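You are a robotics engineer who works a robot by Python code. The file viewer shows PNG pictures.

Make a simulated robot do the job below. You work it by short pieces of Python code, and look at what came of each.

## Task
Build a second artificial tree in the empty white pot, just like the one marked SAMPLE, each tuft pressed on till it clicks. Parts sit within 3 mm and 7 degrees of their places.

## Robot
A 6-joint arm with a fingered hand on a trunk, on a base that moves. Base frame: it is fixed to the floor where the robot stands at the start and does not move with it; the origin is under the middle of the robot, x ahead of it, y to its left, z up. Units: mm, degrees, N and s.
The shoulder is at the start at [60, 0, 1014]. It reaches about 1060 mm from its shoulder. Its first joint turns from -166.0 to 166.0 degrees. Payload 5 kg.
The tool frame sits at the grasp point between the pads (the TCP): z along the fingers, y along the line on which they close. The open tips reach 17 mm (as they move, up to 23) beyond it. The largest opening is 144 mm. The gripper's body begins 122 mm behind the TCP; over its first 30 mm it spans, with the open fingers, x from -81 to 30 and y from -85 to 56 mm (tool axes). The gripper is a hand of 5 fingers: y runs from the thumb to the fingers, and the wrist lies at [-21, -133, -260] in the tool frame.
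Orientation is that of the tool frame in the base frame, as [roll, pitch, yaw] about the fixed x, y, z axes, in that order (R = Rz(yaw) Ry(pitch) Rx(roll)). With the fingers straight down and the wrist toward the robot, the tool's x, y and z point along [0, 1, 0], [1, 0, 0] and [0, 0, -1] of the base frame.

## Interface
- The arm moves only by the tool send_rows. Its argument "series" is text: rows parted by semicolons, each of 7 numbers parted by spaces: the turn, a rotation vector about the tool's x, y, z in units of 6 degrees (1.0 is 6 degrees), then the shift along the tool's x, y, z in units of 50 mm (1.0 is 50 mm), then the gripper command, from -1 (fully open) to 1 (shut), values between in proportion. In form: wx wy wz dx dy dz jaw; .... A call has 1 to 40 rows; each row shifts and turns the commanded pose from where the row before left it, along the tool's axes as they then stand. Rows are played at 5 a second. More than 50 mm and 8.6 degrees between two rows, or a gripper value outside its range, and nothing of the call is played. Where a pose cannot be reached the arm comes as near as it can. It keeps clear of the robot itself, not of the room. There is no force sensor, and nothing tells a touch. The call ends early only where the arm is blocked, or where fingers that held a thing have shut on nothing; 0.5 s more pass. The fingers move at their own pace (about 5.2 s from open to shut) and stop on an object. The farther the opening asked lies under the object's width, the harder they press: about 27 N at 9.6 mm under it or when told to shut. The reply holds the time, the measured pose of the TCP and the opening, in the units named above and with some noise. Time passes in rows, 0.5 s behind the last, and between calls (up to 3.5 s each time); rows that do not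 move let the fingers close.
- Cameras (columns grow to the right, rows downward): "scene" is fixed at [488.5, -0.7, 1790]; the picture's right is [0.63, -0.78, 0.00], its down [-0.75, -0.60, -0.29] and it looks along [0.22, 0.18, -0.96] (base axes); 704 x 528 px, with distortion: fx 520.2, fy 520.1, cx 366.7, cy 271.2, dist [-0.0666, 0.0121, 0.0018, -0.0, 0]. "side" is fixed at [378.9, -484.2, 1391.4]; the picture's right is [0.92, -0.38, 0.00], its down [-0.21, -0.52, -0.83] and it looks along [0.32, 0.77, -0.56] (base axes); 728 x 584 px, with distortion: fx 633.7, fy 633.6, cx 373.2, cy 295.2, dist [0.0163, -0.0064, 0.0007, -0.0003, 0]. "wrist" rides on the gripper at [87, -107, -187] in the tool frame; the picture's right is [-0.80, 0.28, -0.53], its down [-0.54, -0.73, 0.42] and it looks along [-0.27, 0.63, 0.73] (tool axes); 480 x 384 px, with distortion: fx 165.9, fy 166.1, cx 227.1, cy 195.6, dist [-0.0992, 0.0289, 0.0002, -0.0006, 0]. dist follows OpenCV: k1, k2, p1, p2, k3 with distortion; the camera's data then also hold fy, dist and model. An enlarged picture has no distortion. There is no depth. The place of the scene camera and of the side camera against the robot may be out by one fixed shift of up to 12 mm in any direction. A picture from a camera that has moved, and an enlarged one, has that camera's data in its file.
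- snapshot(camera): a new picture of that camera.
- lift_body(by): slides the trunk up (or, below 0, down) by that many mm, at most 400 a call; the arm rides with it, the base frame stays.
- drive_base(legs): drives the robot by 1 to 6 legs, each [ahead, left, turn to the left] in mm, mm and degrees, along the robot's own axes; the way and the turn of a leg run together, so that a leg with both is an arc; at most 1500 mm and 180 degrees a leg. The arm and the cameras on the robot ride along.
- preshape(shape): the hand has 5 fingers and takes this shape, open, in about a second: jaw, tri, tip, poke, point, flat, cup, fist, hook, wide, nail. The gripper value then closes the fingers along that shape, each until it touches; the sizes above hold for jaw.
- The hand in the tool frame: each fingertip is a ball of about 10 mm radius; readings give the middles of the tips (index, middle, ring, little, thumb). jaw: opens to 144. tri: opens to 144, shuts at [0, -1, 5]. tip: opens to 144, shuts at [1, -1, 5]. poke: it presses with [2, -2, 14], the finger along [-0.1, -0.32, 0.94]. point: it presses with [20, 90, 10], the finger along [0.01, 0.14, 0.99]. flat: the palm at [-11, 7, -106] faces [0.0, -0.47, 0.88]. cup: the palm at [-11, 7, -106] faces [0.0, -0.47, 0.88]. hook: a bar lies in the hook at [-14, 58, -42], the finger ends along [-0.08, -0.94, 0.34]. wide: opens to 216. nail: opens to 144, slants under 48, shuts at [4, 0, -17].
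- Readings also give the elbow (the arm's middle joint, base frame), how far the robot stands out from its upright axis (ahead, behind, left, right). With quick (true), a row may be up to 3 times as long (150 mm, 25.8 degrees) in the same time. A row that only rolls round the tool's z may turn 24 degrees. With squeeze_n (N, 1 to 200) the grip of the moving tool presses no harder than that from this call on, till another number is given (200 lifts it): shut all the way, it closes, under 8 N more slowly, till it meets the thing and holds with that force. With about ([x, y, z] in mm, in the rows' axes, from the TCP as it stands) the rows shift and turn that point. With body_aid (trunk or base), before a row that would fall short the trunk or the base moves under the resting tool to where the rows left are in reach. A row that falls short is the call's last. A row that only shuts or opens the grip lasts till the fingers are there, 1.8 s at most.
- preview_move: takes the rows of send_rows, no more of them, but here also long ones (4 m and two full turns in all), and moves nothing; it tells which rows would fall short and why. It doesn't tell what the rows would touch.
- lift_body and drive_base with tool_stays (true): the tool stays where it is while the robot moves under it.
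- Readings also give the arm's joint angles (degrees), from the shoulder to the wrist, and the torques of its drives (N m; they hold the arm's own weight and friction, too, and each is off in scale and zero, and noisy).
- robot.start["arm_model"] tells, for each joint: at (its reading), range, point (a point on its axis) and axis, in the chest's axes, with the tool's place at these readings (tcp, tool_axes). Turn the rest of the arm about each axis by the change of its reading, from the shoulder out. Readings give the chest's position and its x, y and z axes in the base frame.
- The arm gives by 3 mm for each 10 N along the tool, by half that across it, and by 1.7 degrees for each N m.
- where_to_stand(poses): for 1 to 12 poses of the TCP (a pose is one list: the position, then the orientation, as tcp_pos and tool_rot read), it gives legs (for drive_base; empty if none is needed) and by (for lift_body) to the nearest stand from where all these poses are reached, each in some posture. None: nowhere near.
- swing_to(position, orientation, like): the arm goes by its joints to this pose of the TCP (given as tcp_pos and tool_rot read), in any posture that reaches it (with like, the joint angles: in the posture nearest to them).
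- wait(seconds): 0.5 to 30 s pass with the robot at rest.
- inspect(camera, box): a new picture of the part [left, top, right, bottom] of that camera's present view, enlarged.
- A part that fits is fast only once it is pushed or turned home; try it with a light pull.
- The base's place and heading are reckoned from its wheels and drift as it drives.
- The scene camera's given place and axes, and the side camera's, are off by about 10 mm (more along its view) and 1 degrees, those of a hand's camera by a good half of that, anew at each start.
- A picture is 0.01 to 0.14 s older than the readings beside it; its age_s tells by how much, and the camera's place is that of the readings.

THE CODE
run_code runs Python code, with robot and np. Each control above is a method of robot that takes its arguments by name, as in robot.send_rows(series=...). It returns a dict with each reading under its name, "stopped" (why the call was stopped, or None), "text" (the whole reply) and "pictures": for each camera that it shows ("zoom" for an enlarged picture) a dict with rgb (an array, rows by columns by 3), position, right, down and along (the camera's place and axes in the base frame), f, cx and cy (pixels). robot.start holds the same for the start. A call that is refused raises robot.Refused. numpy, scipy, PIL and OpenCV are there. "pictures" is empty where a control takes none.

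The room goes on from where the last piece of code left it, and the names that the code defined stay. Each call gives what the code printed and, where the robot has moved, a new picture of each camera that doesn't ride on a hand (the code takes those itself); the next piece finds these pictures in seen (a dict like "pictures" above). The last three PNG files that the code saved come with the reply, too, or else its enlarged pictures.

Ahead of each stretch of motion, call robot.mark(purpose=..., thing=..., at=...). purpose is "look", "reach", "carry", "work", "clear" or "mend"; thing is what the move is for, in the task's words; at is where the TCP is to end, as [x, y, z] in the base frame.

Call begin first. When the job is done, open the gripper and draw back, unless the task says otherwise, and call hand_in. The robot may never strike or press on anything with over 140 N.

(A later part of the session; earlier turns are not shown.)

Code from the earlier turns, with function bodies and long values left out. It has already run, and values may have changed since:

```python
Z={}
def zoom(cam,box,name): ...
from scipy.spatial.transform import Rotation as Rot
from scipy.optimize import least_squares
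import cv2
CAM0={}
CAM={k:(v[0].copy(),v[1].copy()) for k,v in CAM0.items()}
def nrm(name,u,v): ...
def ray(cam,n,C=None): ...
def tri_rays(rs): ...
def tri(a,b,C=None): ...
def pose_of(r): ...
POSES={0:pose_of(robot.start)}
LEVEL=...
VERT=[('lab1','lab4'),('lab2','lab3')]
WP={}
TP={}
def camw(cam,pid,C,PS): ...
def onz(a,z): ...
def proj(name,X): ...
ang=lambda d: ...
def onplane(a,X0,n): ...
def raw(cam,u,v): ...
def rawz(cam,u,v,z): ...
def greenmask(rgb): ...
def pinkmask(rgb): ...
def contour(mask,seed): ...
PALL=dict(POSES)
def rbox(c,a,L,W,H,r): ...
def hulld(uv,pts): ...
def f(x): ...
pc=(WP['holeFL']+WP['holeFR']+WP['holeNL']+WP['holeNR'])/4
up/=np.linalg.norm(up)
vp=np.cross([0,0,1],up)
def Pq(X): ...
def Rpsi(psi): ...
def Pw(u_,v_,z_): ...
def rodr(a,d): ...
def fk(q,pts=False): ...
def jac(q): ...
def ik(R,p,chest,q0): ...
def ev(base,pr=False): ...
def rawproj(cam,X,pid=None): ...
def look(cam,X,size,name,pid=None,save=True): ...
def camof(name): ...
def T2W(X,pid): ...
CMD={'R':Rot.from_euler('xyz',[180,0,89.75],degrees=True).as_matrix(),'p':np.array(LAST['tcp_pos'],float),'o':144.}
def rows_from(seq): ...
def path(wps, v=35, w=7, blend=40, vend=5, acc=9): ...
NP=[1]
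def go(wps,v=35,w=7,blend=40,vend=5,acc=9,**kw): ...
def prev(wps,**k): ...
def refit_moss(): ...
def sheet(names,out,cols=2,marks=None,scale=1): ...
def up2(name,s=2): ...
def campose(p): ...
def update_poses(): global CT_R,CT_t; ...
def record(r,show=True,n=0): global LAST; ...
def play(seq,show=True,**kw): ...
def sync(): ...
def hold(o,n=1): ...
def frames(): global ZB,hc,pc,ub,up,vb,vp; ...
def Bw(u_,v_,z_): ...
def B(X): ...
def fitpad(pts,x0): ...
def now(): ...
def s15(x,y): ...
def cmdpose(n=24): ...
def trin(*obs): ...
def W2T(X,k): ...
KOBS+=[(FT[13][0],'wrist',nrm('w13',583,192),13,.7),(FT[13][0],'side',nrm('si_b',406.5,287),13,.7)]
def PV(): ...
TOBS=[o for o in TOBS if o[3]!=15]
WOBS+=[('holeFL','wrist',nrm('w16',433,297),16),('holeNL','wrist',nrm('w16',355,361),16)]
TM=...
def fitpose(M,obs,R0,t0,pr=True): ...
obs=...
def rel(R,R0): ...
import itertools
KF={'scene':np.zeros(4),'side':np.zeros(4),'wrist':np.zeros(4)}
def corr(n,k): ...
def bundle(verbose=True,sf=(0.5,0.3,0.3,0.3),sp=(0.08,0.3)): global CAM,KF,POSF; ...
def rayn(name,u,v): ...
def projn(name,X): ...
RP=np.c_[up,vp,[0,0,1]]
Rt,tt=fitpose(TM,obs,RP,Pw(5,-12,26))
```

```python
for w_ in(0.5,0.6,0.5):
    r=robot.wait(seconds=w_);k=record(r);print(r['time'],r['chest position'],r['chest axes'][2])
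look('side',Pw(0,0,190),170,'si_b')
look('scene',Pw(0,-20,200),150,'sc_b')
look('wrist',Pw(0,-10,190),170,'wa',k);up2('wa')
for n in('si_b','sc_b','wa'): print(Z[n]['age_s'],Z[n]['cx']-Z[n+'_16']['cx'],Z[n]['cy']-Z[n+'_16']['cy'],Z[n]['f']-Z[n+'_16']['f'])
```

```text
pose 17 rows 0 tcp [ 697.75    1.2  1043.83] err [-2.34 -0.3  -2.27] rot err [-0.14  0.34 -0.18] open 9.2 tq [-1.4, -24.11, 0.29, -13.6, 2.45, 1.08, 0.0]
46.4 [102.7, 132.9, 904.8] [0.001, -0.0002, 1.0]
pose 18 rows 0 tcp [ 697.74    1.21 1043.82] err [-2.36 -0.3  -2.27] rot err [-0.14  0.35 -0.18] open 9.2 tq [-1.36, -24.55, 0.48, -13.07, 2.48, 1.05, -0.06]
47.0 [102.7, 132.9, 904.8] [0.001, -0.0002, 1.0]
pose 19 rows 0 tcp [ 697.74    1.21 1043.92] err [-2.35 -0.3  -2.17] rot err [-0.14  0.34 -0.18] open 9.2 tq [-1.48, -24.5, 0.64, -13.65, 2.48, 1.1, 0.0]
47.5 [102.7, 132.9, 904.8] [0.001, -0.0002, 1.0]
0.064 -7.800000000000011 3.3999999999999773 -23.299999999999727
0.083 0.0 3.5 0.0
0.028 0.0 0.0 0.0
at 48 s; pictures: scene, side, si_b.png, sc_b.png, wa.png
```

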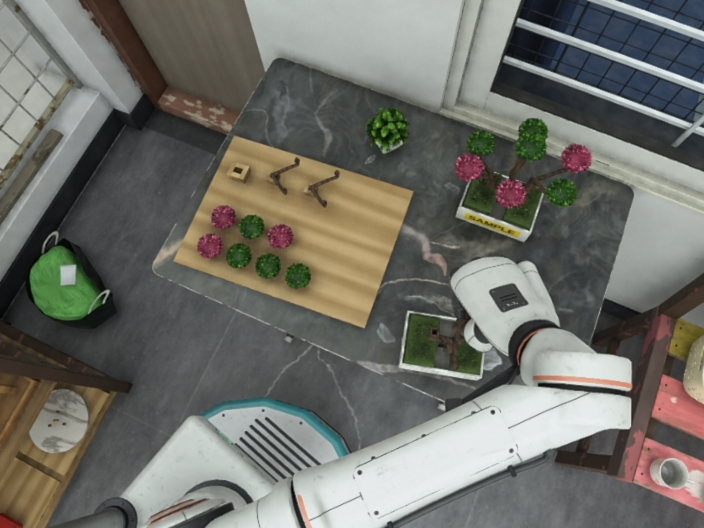

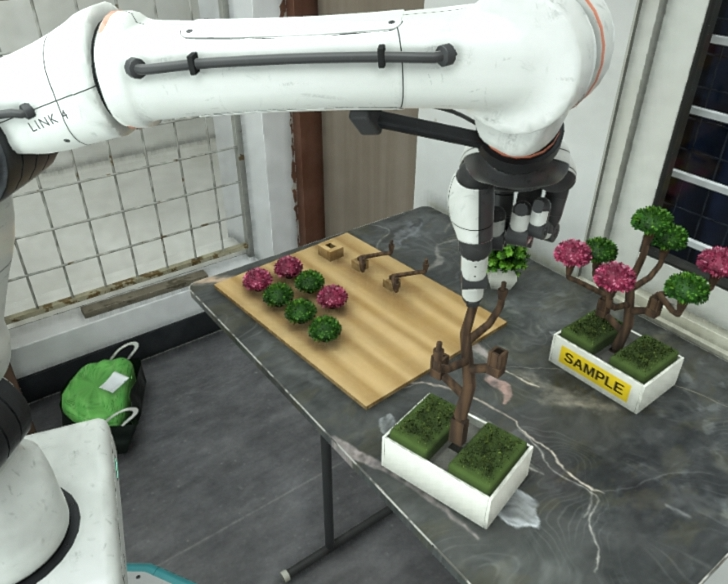

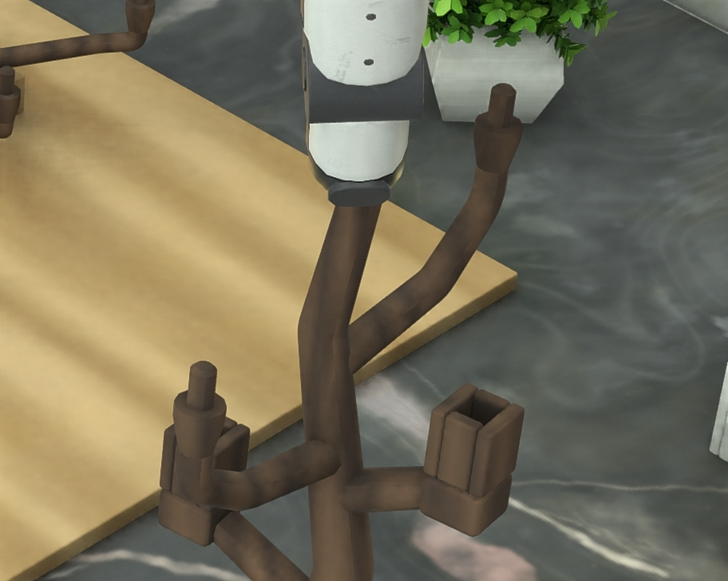

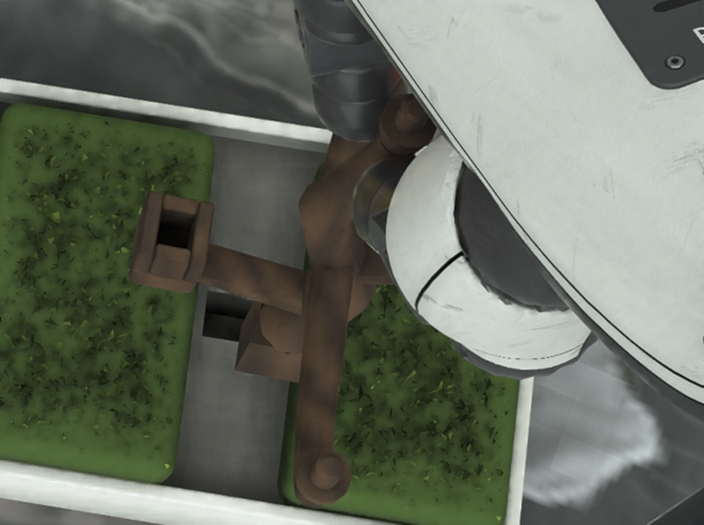

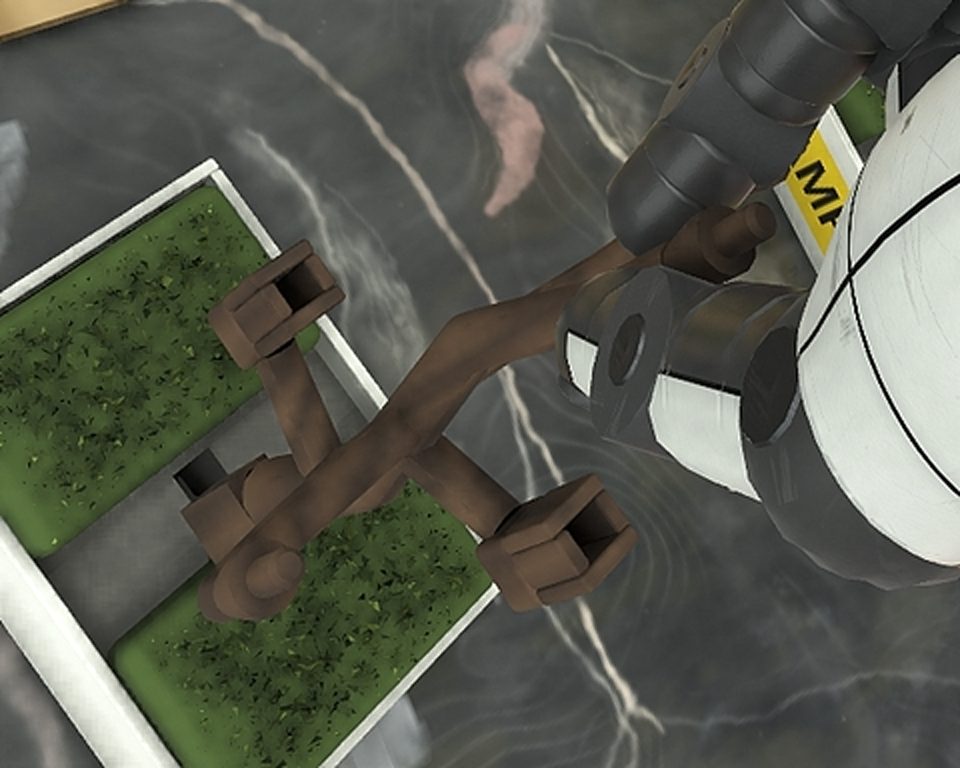

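```python
def moved(Ro,to,Rn,tn):
    D=Rn@Ro.T;Rm,pm=PALL[NP[0]];return CMD['p']+(D@(pm-to)+tn-pm),D@CMD['R']
p,R=moved(Rt,tt,RP,Pw(0,0,5.5))
seq=path([(p+[0,0,19],R,None),(p,None,None)],v=6,w=1.2,blend=4,vend=2,acc=2)
r=play(seq+[seq[-1]]);print(r['fingertips'],r['time']);k=NP[0]
look('side',Pw(0,0,15),80,'si_f')
look('scene',Pw(0,0,15),80,'sc_f')
look('wrist',Pw(0,0,15),100,'wf',k);up2('wf')
Tm=lambda keys,R,t:[R@np.array(TM[q],float)+t for q in keys]
def carry(R0,t0,k0,k1):
    D=PALL[k1][0]@PALL[k0][0].T;return D@R0,D@(t0-PALL[k0][1])+PALL[k1][1]
Rn,tn=carry(Rt,tt,16,k);print(Pq(tn),rel(Rn,RP))
for n in('si_f','sc_f','wf'): print(n,projn(n,Tm(['bNL','tNL','tNR','tFR'],Rn,tn)).ravel(),projn(n,WP['holeNL']))
```

```text
pose 20 rows 9 tcp [ 698.94    2.08 1024.59] err [-1.54 -0.43 -2.24] rot err [-0.2   0.14  0.05] open 9.2 tq [-1.16, -24.73, 0.87, -13.39, 2.63, 1.19, 0.01]
[[2.0, 13.0, 4.1], [-11.6, -2.6, -82.9], [-35.5, -6.0, -93.2], [-53.5, -8.7, -100.0], [1.3, -12.8, 2.7]] 50.1
[1.09 1.32 5.44] [ 0.16 -0.14  0.22]
si_f [249.35 325.62 273.57  96.76 414.12 170.83 470.74 109.3 ] [[227.14 375.01]]
sc_f [279.56 301.39 313.24 259.2  452.67 281.1  463.1  189.93] [[261.57 319.86]]
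wf [398.03 357.16 506.69 290.87 602.36 430.76 687.49 358.59] [[359.26 369.33]]
at 50 s; pictures: scene, side, si_f.png, sc_f.png, wf.png
```

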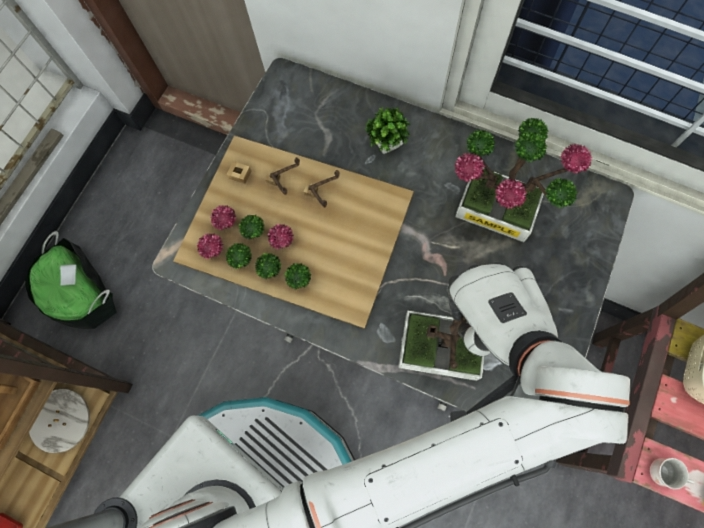

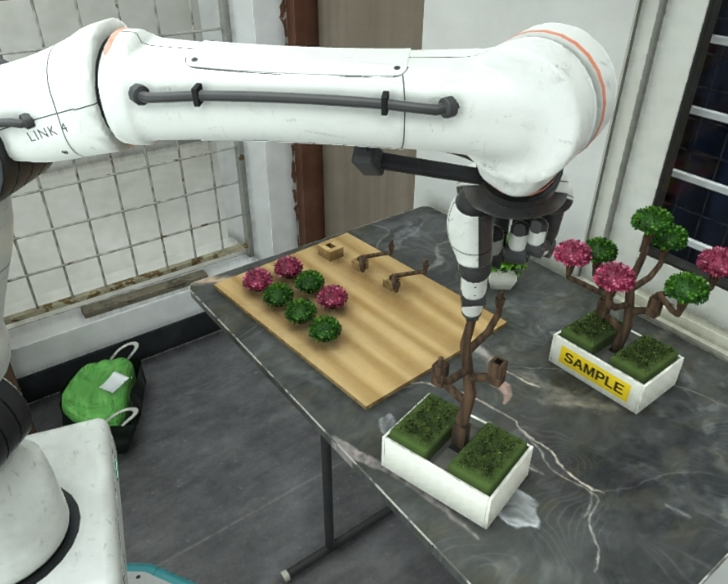

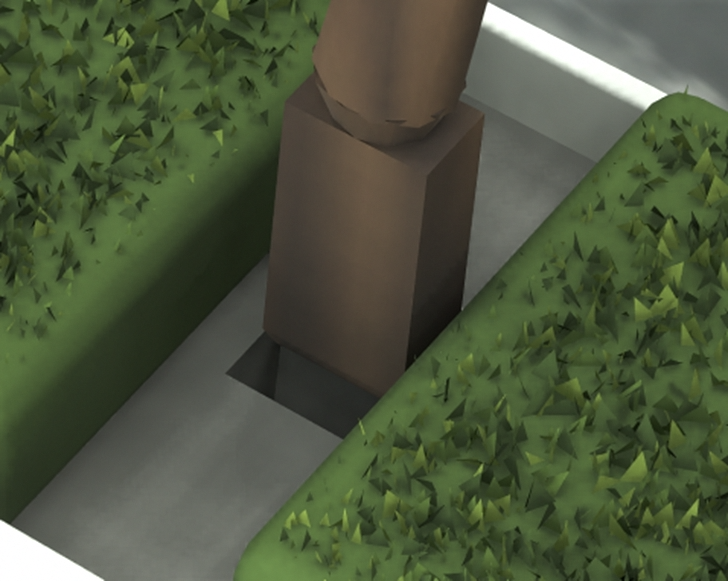

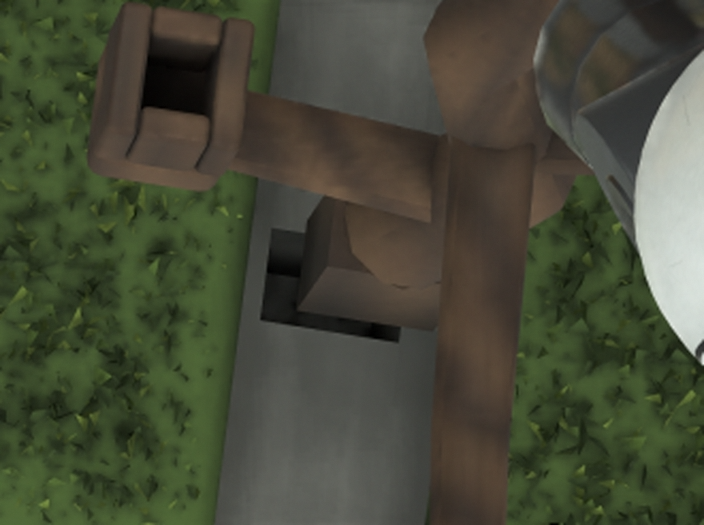

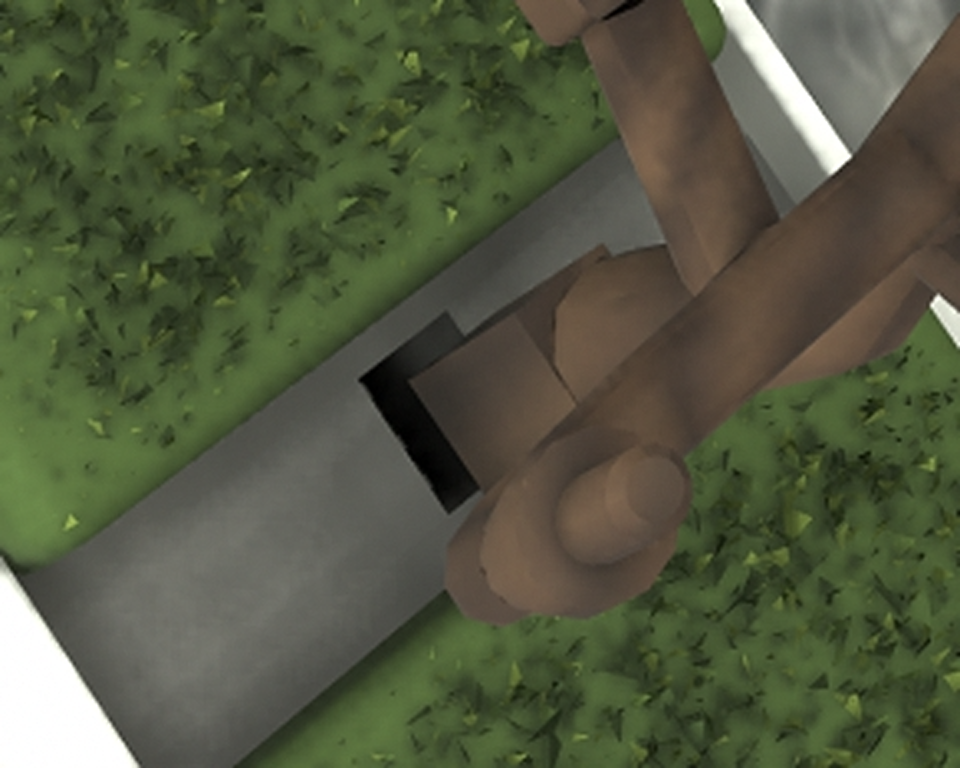

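```python
def footpics():
    k=NP[0]
    look('side',Pw(0,0,15),80,'si_f')
    look('scene',Pw(0,0,15),80,'sc_f')
    look('wrist',Pw(0,0,15),100,'wf',k);up2('wf')
    print(projn('wf',[WP['holeNL'],WP['holeFL'],WP['holeNR']]).ravel())
r=robot.wait(seconds=0.5);k=record(r)
footpics()
```

```text
pose 21 rows 0 tcp [ 699.03    1.99 1024.58] err [-1.45 -0.52 -2.24] rot err [-0.2   0.14  0.05] open 9.2 tq [-0.82, -24.07, 0.56, -13.43, 2.67, 1.3, -0.04]
[358.54 368.56 445.67 299.92 448.13 503.09]
at 51 s; pictures: scene, side, si_f.png, sc_f.png, wf.png
```

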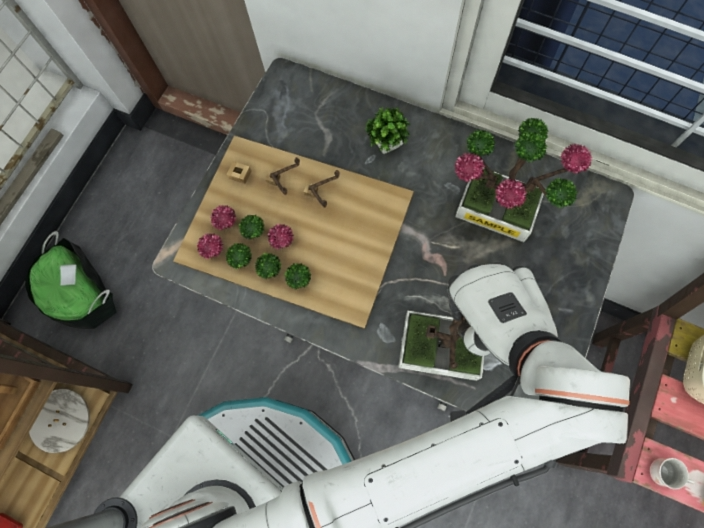

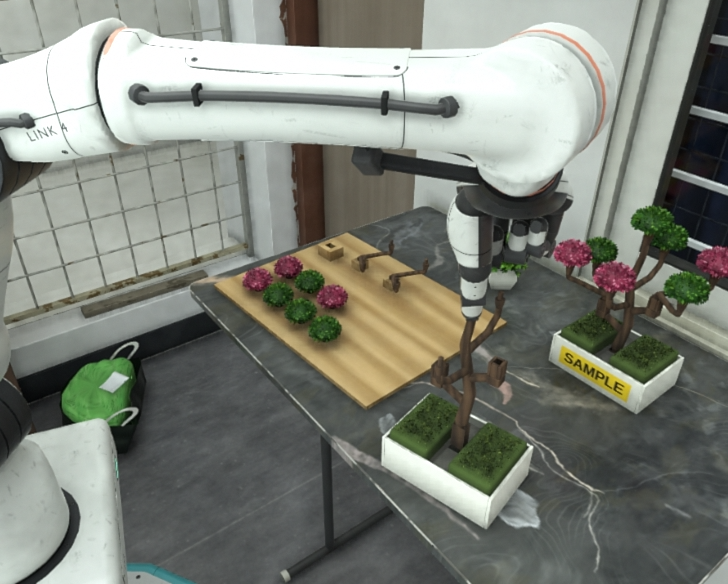

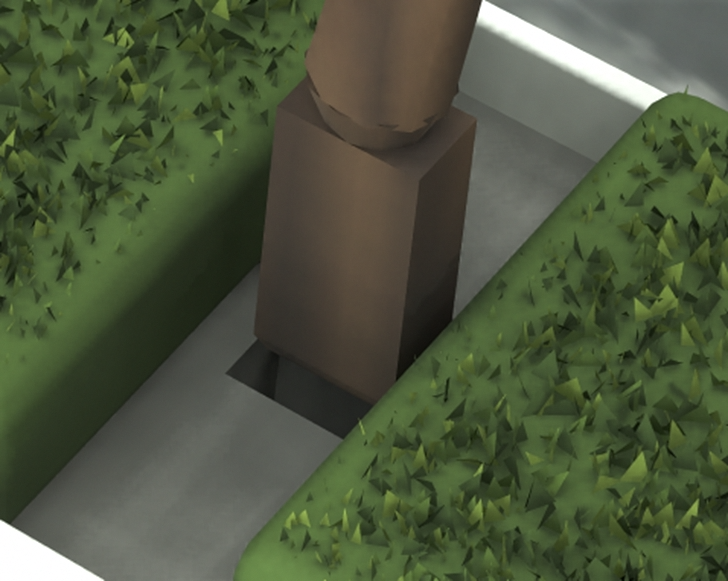

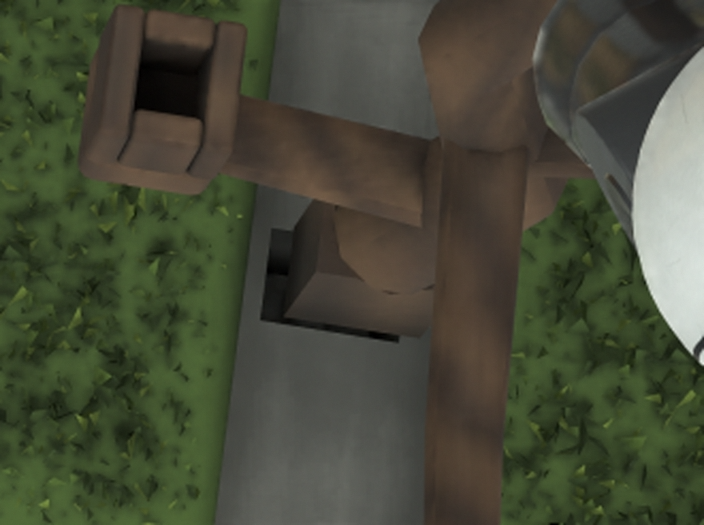

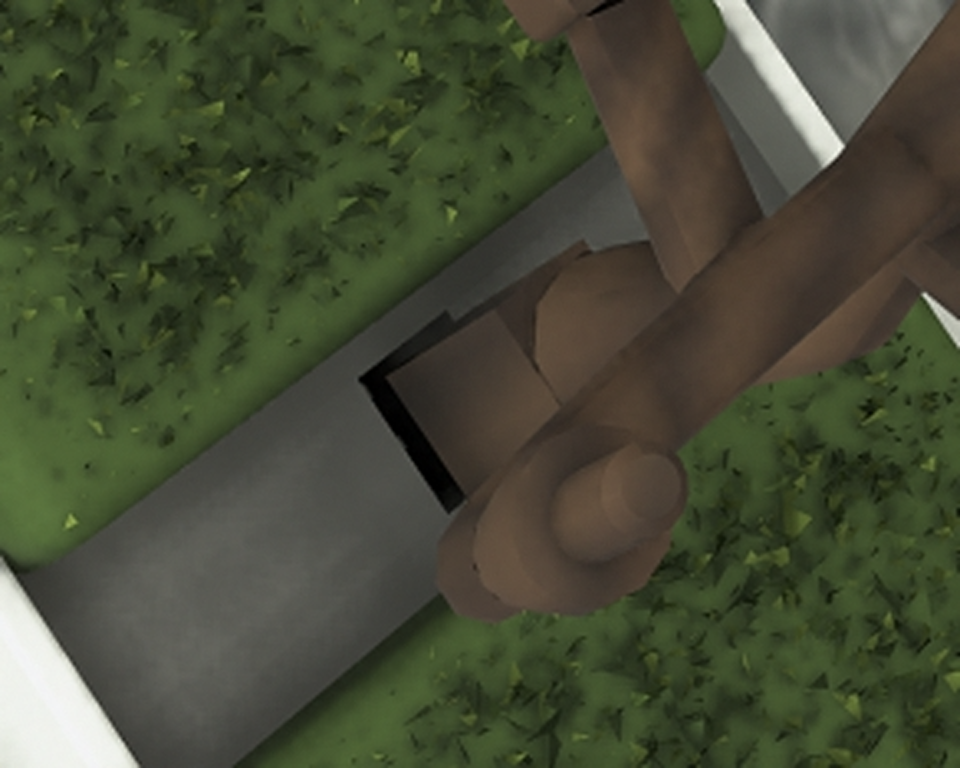

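```python
print('t=50.6',Pq(trin(('si_f',254,334),('sc_f',285,316))[0]),Pq(trin(('si_f',278,105),('sc_f',319,272))[0]))
print('t=50.1',Pq(trin(('si_f',263,329),('sc_f',297,307))[0]),Pq(trin(('si_f',287,101),('sc_f',331,263))[0]))
r=robot.wait(seconds=1.5);k=record(r)
footpics()
```

```text
t=50.6 [-6.63 -6.29  8.15] [-6.8  -6.12 43.17]
t=50.1 [-5.64 -5.27  8.84] [-5.83 -5.11 43.68]
pose 22 rows 0 tcp [ 699.02    2.01 1024.48] err [-1.46 -0.51 -2.35] rot err [-0.19  0.14  0.05] open 9.2 tq [-1.26, -24.55, 0.45, -13.62, 2.71, 1.28, -0.05]
[359.06 368.71 446.19 300.05 448.67 503.25]
at 52 s; pictures: scene, side, si_f.png, sc_f.png, wf.png
```

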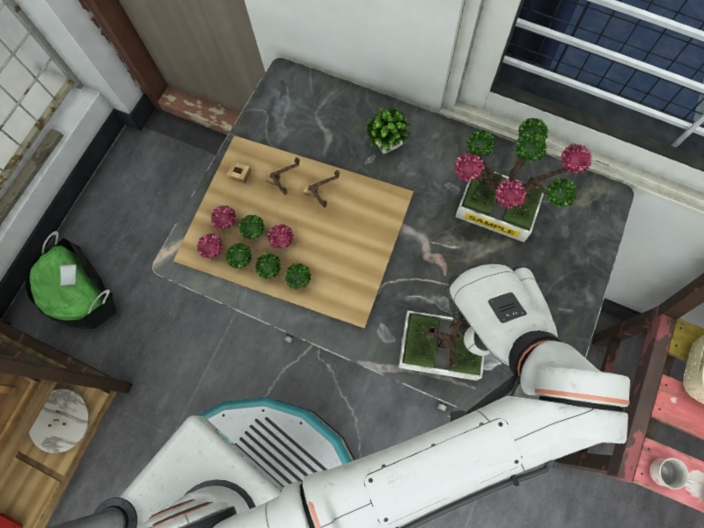

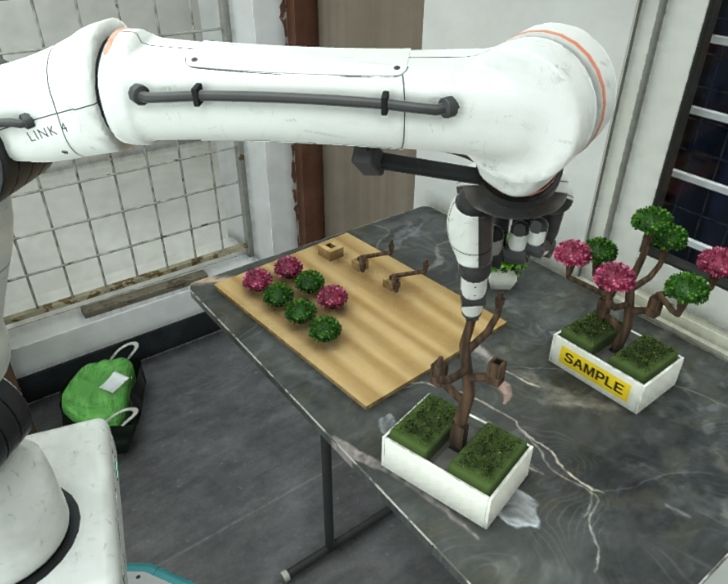

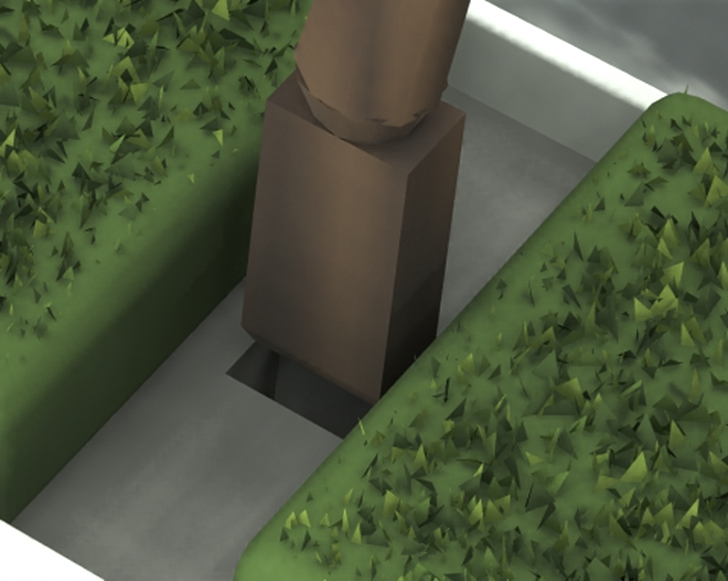

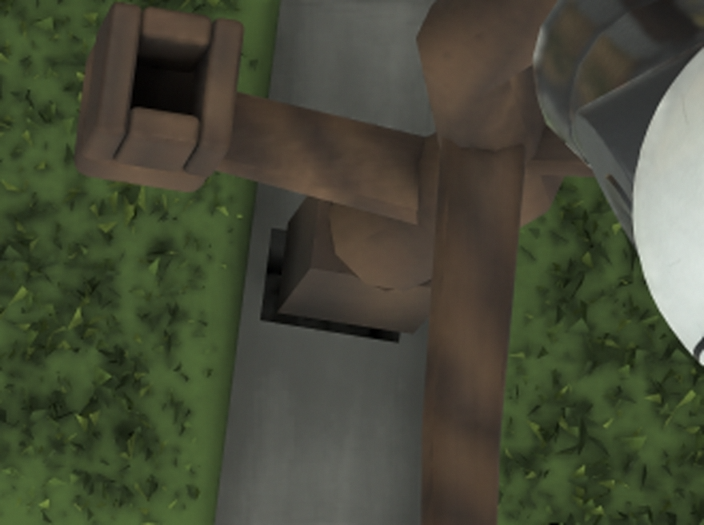

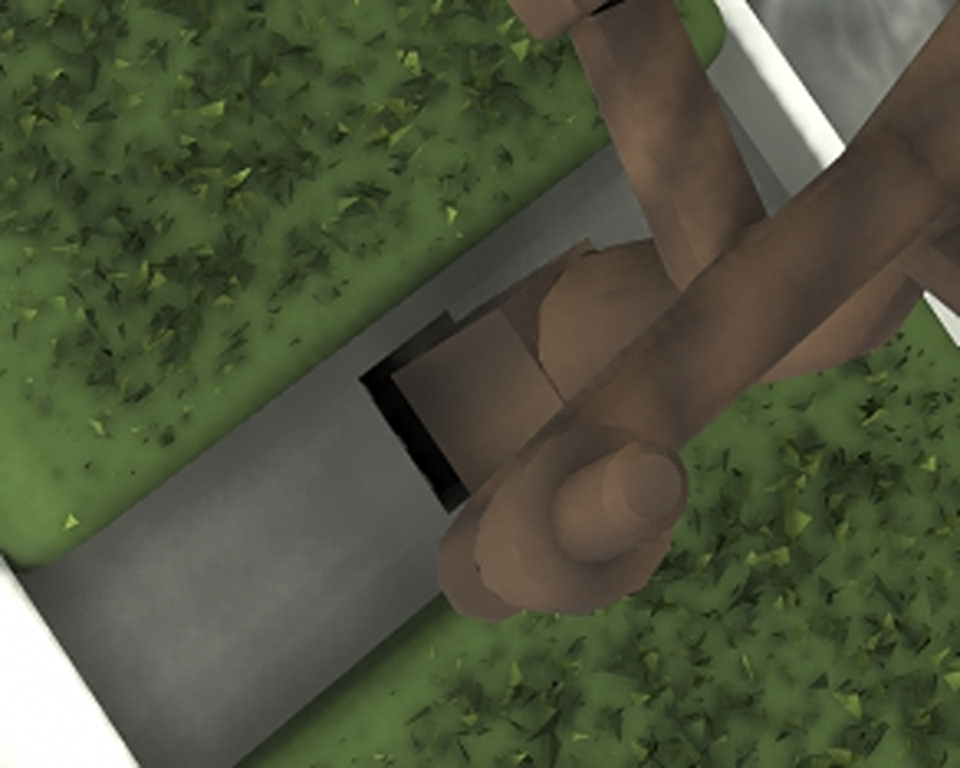

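```python
print(Pq(trin(('si_f',242,325),('sc_f',279,311))[0]),Pq(trin(('si_f',267,97),('sc_f',313,268))[0]))
robot.mark(purpose='work',thing='trunk into the pot',at=list(Pw(0,0,182)))
p=CMD['p']-2.0*up-0.1*vp
r=go([(p+[0,0,-2.5],None,None),(p+[0,0,-13],None,None)],v=2.5,vend=2,acc=1,blend=1);print(r['fingertips'])
footpics()
```

```text
[-7.87 -6.13  8.69] [-7.92 -6.04 43.67]
pose 23 rows 6 tcp [ 696.91    4.31 1016.82] err [-2.51  0.1   2.99] rot err [-0.1   0.08  0.18] open 7.2 tq [-1.27, -19.84, 0.44, -10.52, 1.3, 0.56, -0.1]
[[2.4, 12.6, 5.1], [-11.6, -2.6, -82.9], [-35.5, -6.0, -93.2], [-53.5, -8.7, -100.0], [-0.7, -11.8, 3.8]]
[350.06 367.82 434.9  300.36 438.11 500.39]
at 54 s; pictures: scene, side, si_f.png, sc_f.png, wf.png
```

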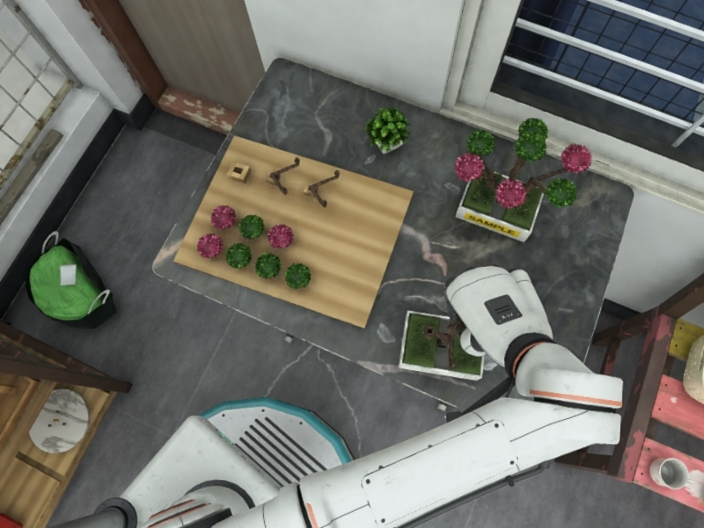

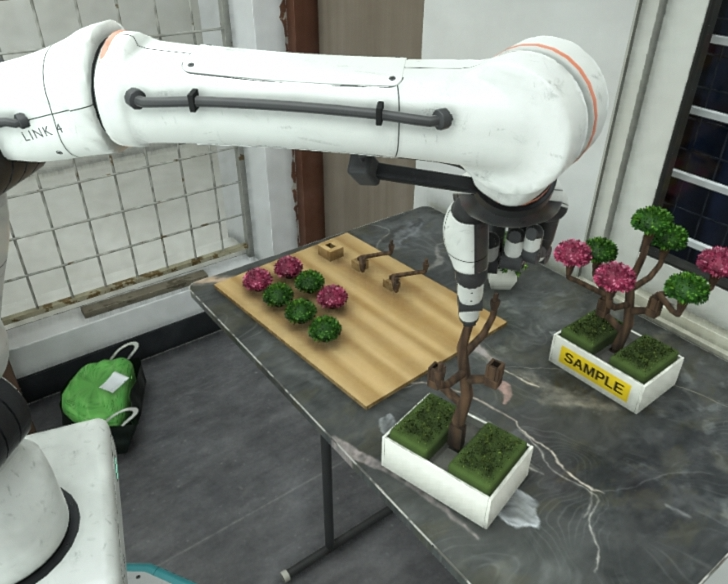

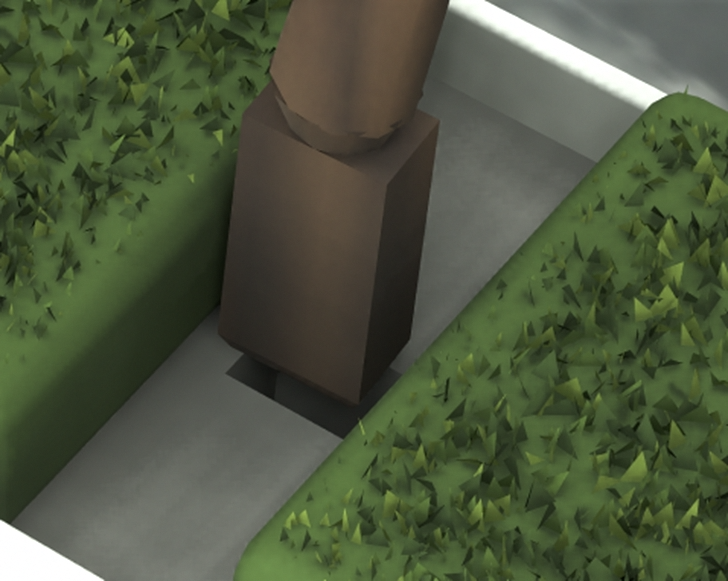

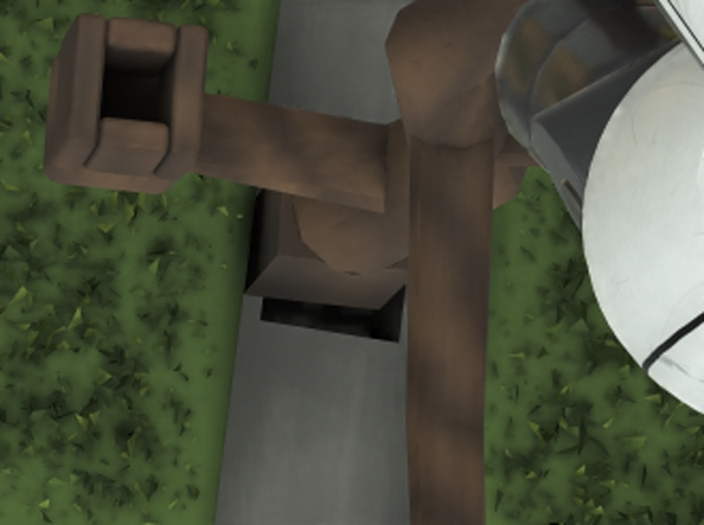

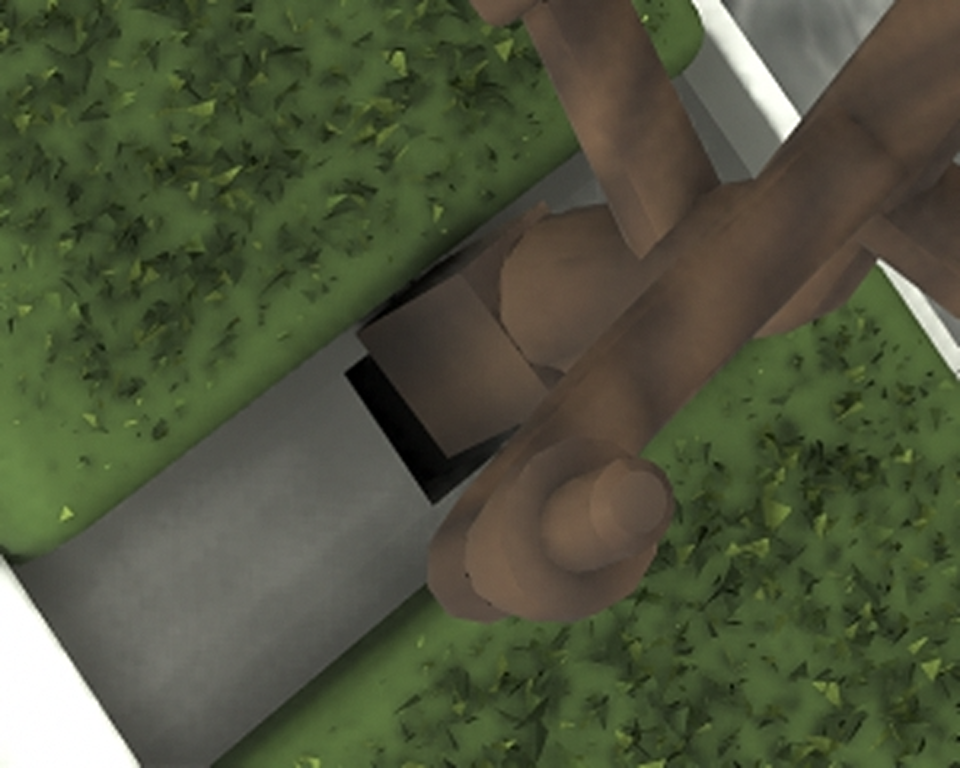

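```python
for nm,a,b in[('bNL',(218,336),(244,292)),('bNR',(360,398),(380,310)),('tNL',(243,114),(278,255))]: print(nm,Pq(trin(('si_f',*a),('sc_f',*b))[0]))
robot.mark(purpose='mend',thing='trunk into the pot',at=list(Pw(0,0,218)))
p=CMD['p']+2.0*up-2.4*vp+[0,0,8.5]
seq=path([(CMD['p']+[0,0,7],None,None),(p,None,None)],v=3,vend=2,acc=1,blend=2)
r=play(seq+[seq[-1]]*2);print(r['fingertips'])
footpics()
```

```text
bNL [-12.13  -3.26   1.79]
bNR [ 5.88 -2.91  3.67]
tNL [-11.8   -3.89  37.02]
pose 24 rows 6 tcp [ 698.23    0.91 1020.2 ] err [-0.07 -0.38 -2.12] rot err [-0.11  0.21  0.15] open 6.6 tq [-0.42, -24.67, 0.48, -13.26, 2.62, 1.31, -0.09]
[[2.4, 12.6, 5.1], [-11.6, -2.6, -82.9], [-35.5, -6.0, -93.2], [-53.5, -8.7, -100.0], [-0.4, -12.9, 3.4]]
[346.89 374.37 434.11 305.88 436.93 509.68]
at 55 s; pictures: scene, side, si_f.png, sc_f.png, wf.png
```

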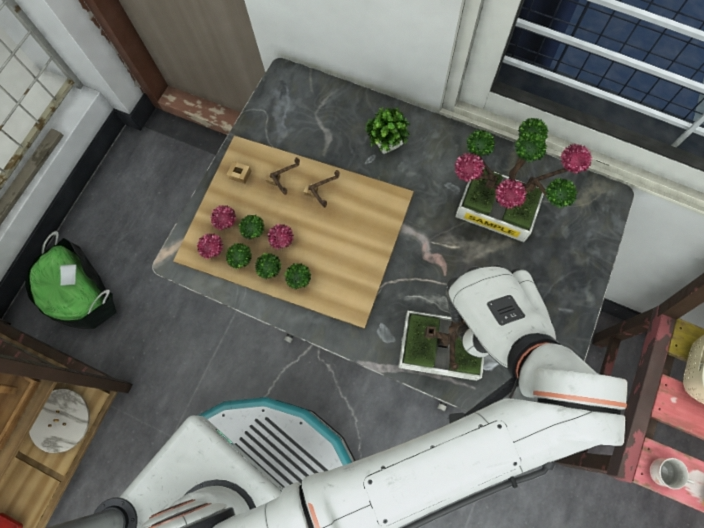

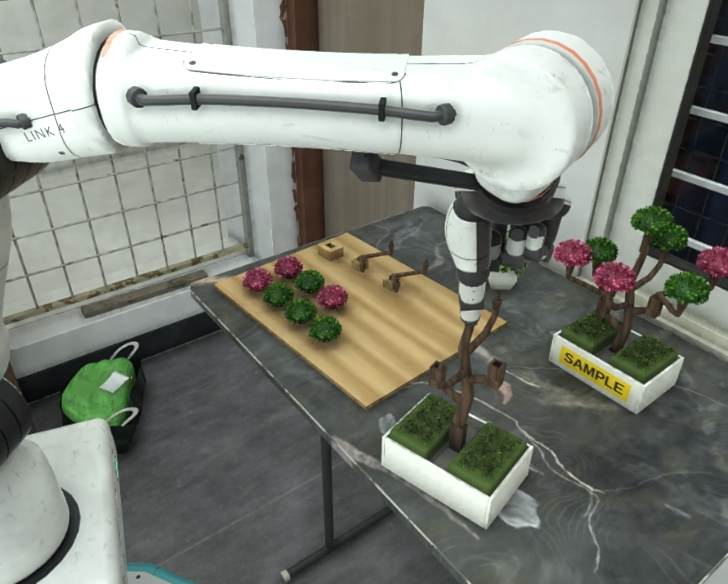

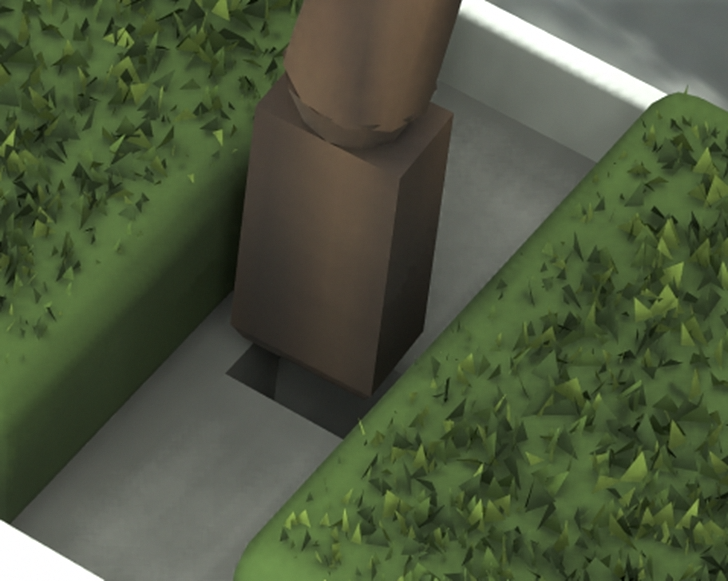

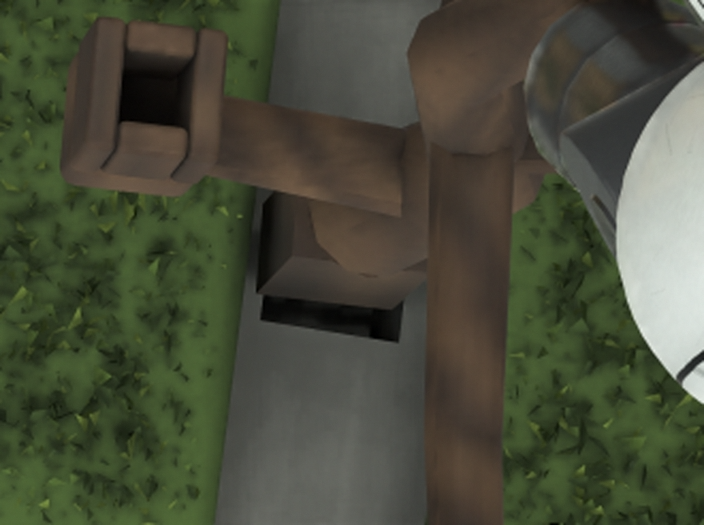

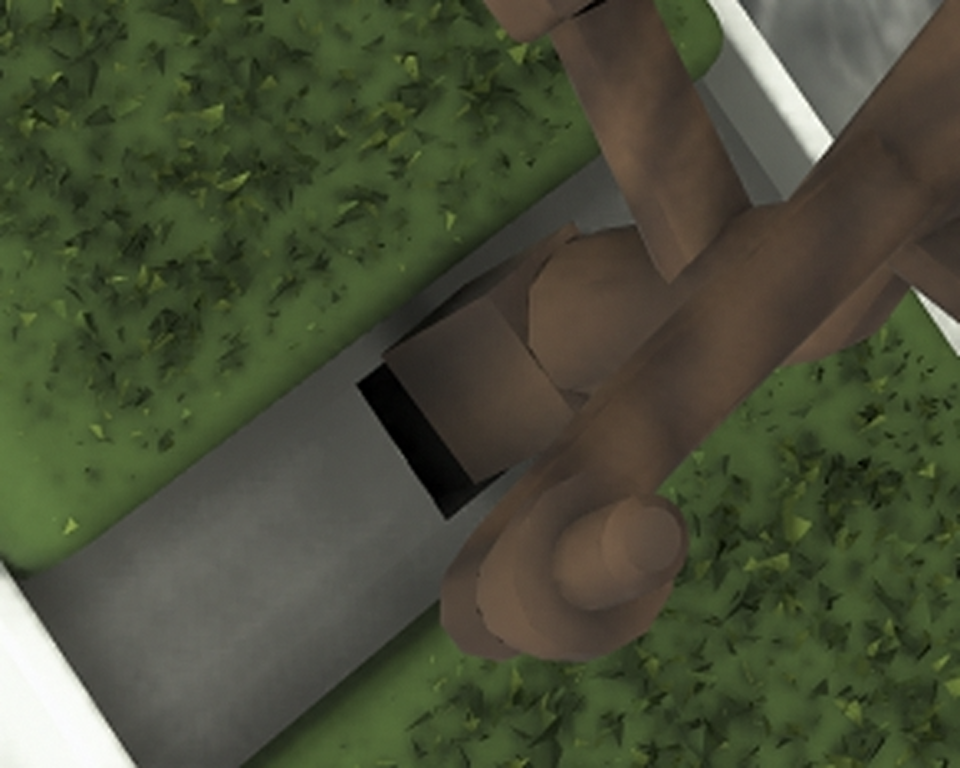

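```python
F={}
for nm,a,b in[('bNL',(231,324),(256,291)),('bNR',(373,388),(393,309)),('tNL',(257,107),(294,255))]: F[nm]=Pq(trin(('si_f',*a),('sc_f',*b))[0]);print(nm,F[nm])
c=(F['bNL']+F['bNR'])/2+[0,5.9,-2];print(c)
p=CMD['p']-c[0]*up-c[1]*vp
seq=path([(p,None,None),(p+[0,0,-c[2]-1.5],None,None)],v=1.8,vend=1.5,acc=1,blend=1)
r=play(seq);print(r['fingertips'])
footpics()
```

```text
bNL [-10.77  -3.29   4.61]
bNR [ 7.29 -2.92  6.21]
tNL [-10.06  -4.    39.26]
[-1.74  2.79  3.41]
pose 25 rows 5 tcp [ 696.57   -1.09 1018.71] err [-0.15  0.5   1.3 ] rot err [-0.21  0.04  0.03] open 7.1 tq [-1.05, -22.47, 0.64, -12.1, 2.15, 0.91, -0.04]
[[2.4, 12.6, 5.1], [-11.6, -2.6, -82.9], [-35.5, -6.0, -93.2], [-53.5, -8.7, -100.0], [1.3, -12.3, 4.2]]
[358.4  370.54 445.05 302.56 448.46 505.41]
at 57 s; pictures: scene, side, si_f.png, sc_f.png, wf.png
```

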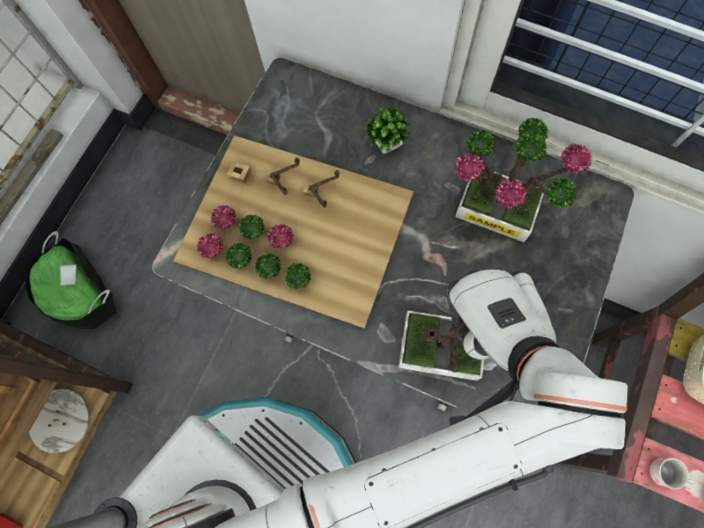

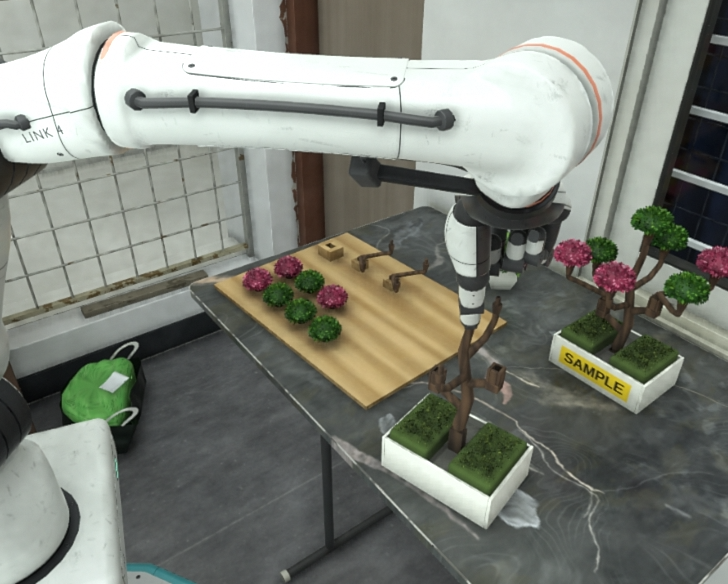

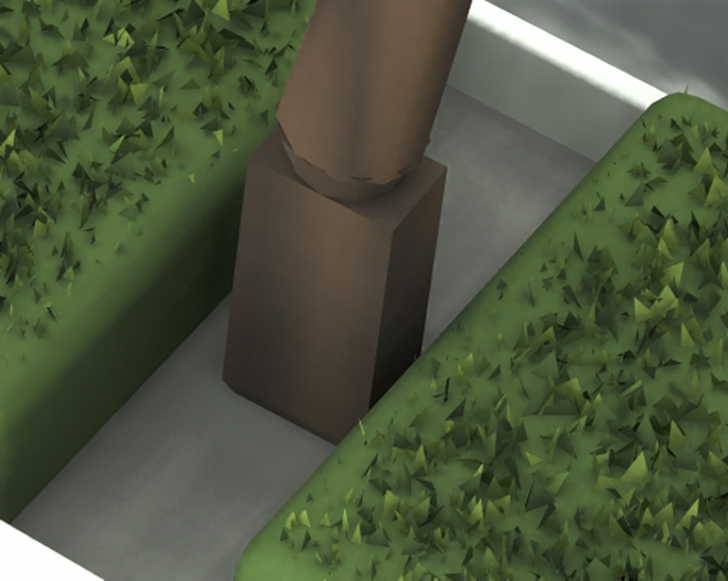

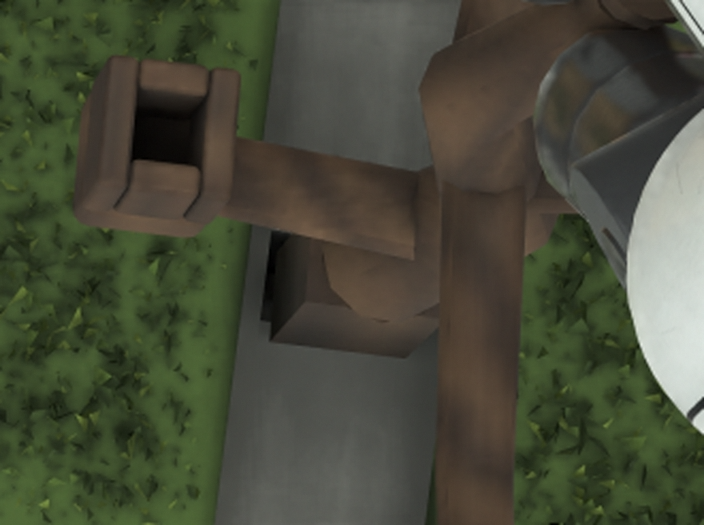

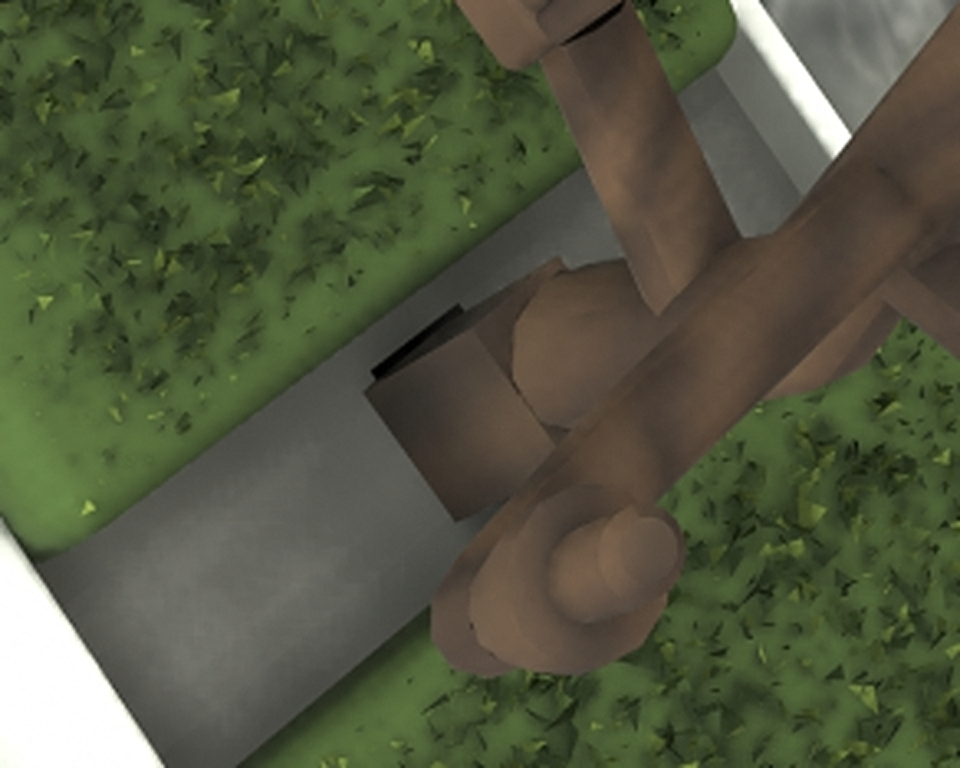

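```python
def footc(*pp):
    F={}
    for nm,(a,b) in zip(('bNL','bNR','tNL'),pp): F[nm]=Pq(trin(('si_f',*a),('sc_f',*b))[0]);print(nm,F[nm])
    return F
footc(((222,379),(268,341)))
p=CMD['p']-0.9*up+2.0*vp
seq=[(CMD['R'],p+[0,0,z],0) for z in(1.2,2.2,2.8,3.1)]
r=play(seq);print(r['fingertips'])
footpics()
```

```text
bNL [-8.11 -9.18  2.48]
pose 26 rows 4 tcp [ 697.81    0.14 1020.34] err [-0.21 -0.03 -0.18] rot err [-0.1   0.24  0.07] open 8.8 tq [-1.31, -24.19, 0.43, -13.63, 2.59, 1.4, -0.03]
[[2.4, 12.6, 5.1], [-11.6, -2.6, -82.9], [-35.5, -6.0, -93.2], [-53.5, -8.7, -100.0], [1.0, -13.2, 3.7]]
[350.6  367.24 437.51 298.89 440.69 502.11]
at 58 s; pictures: scene, side, si_f.png, sc_f.png, wf.png
```

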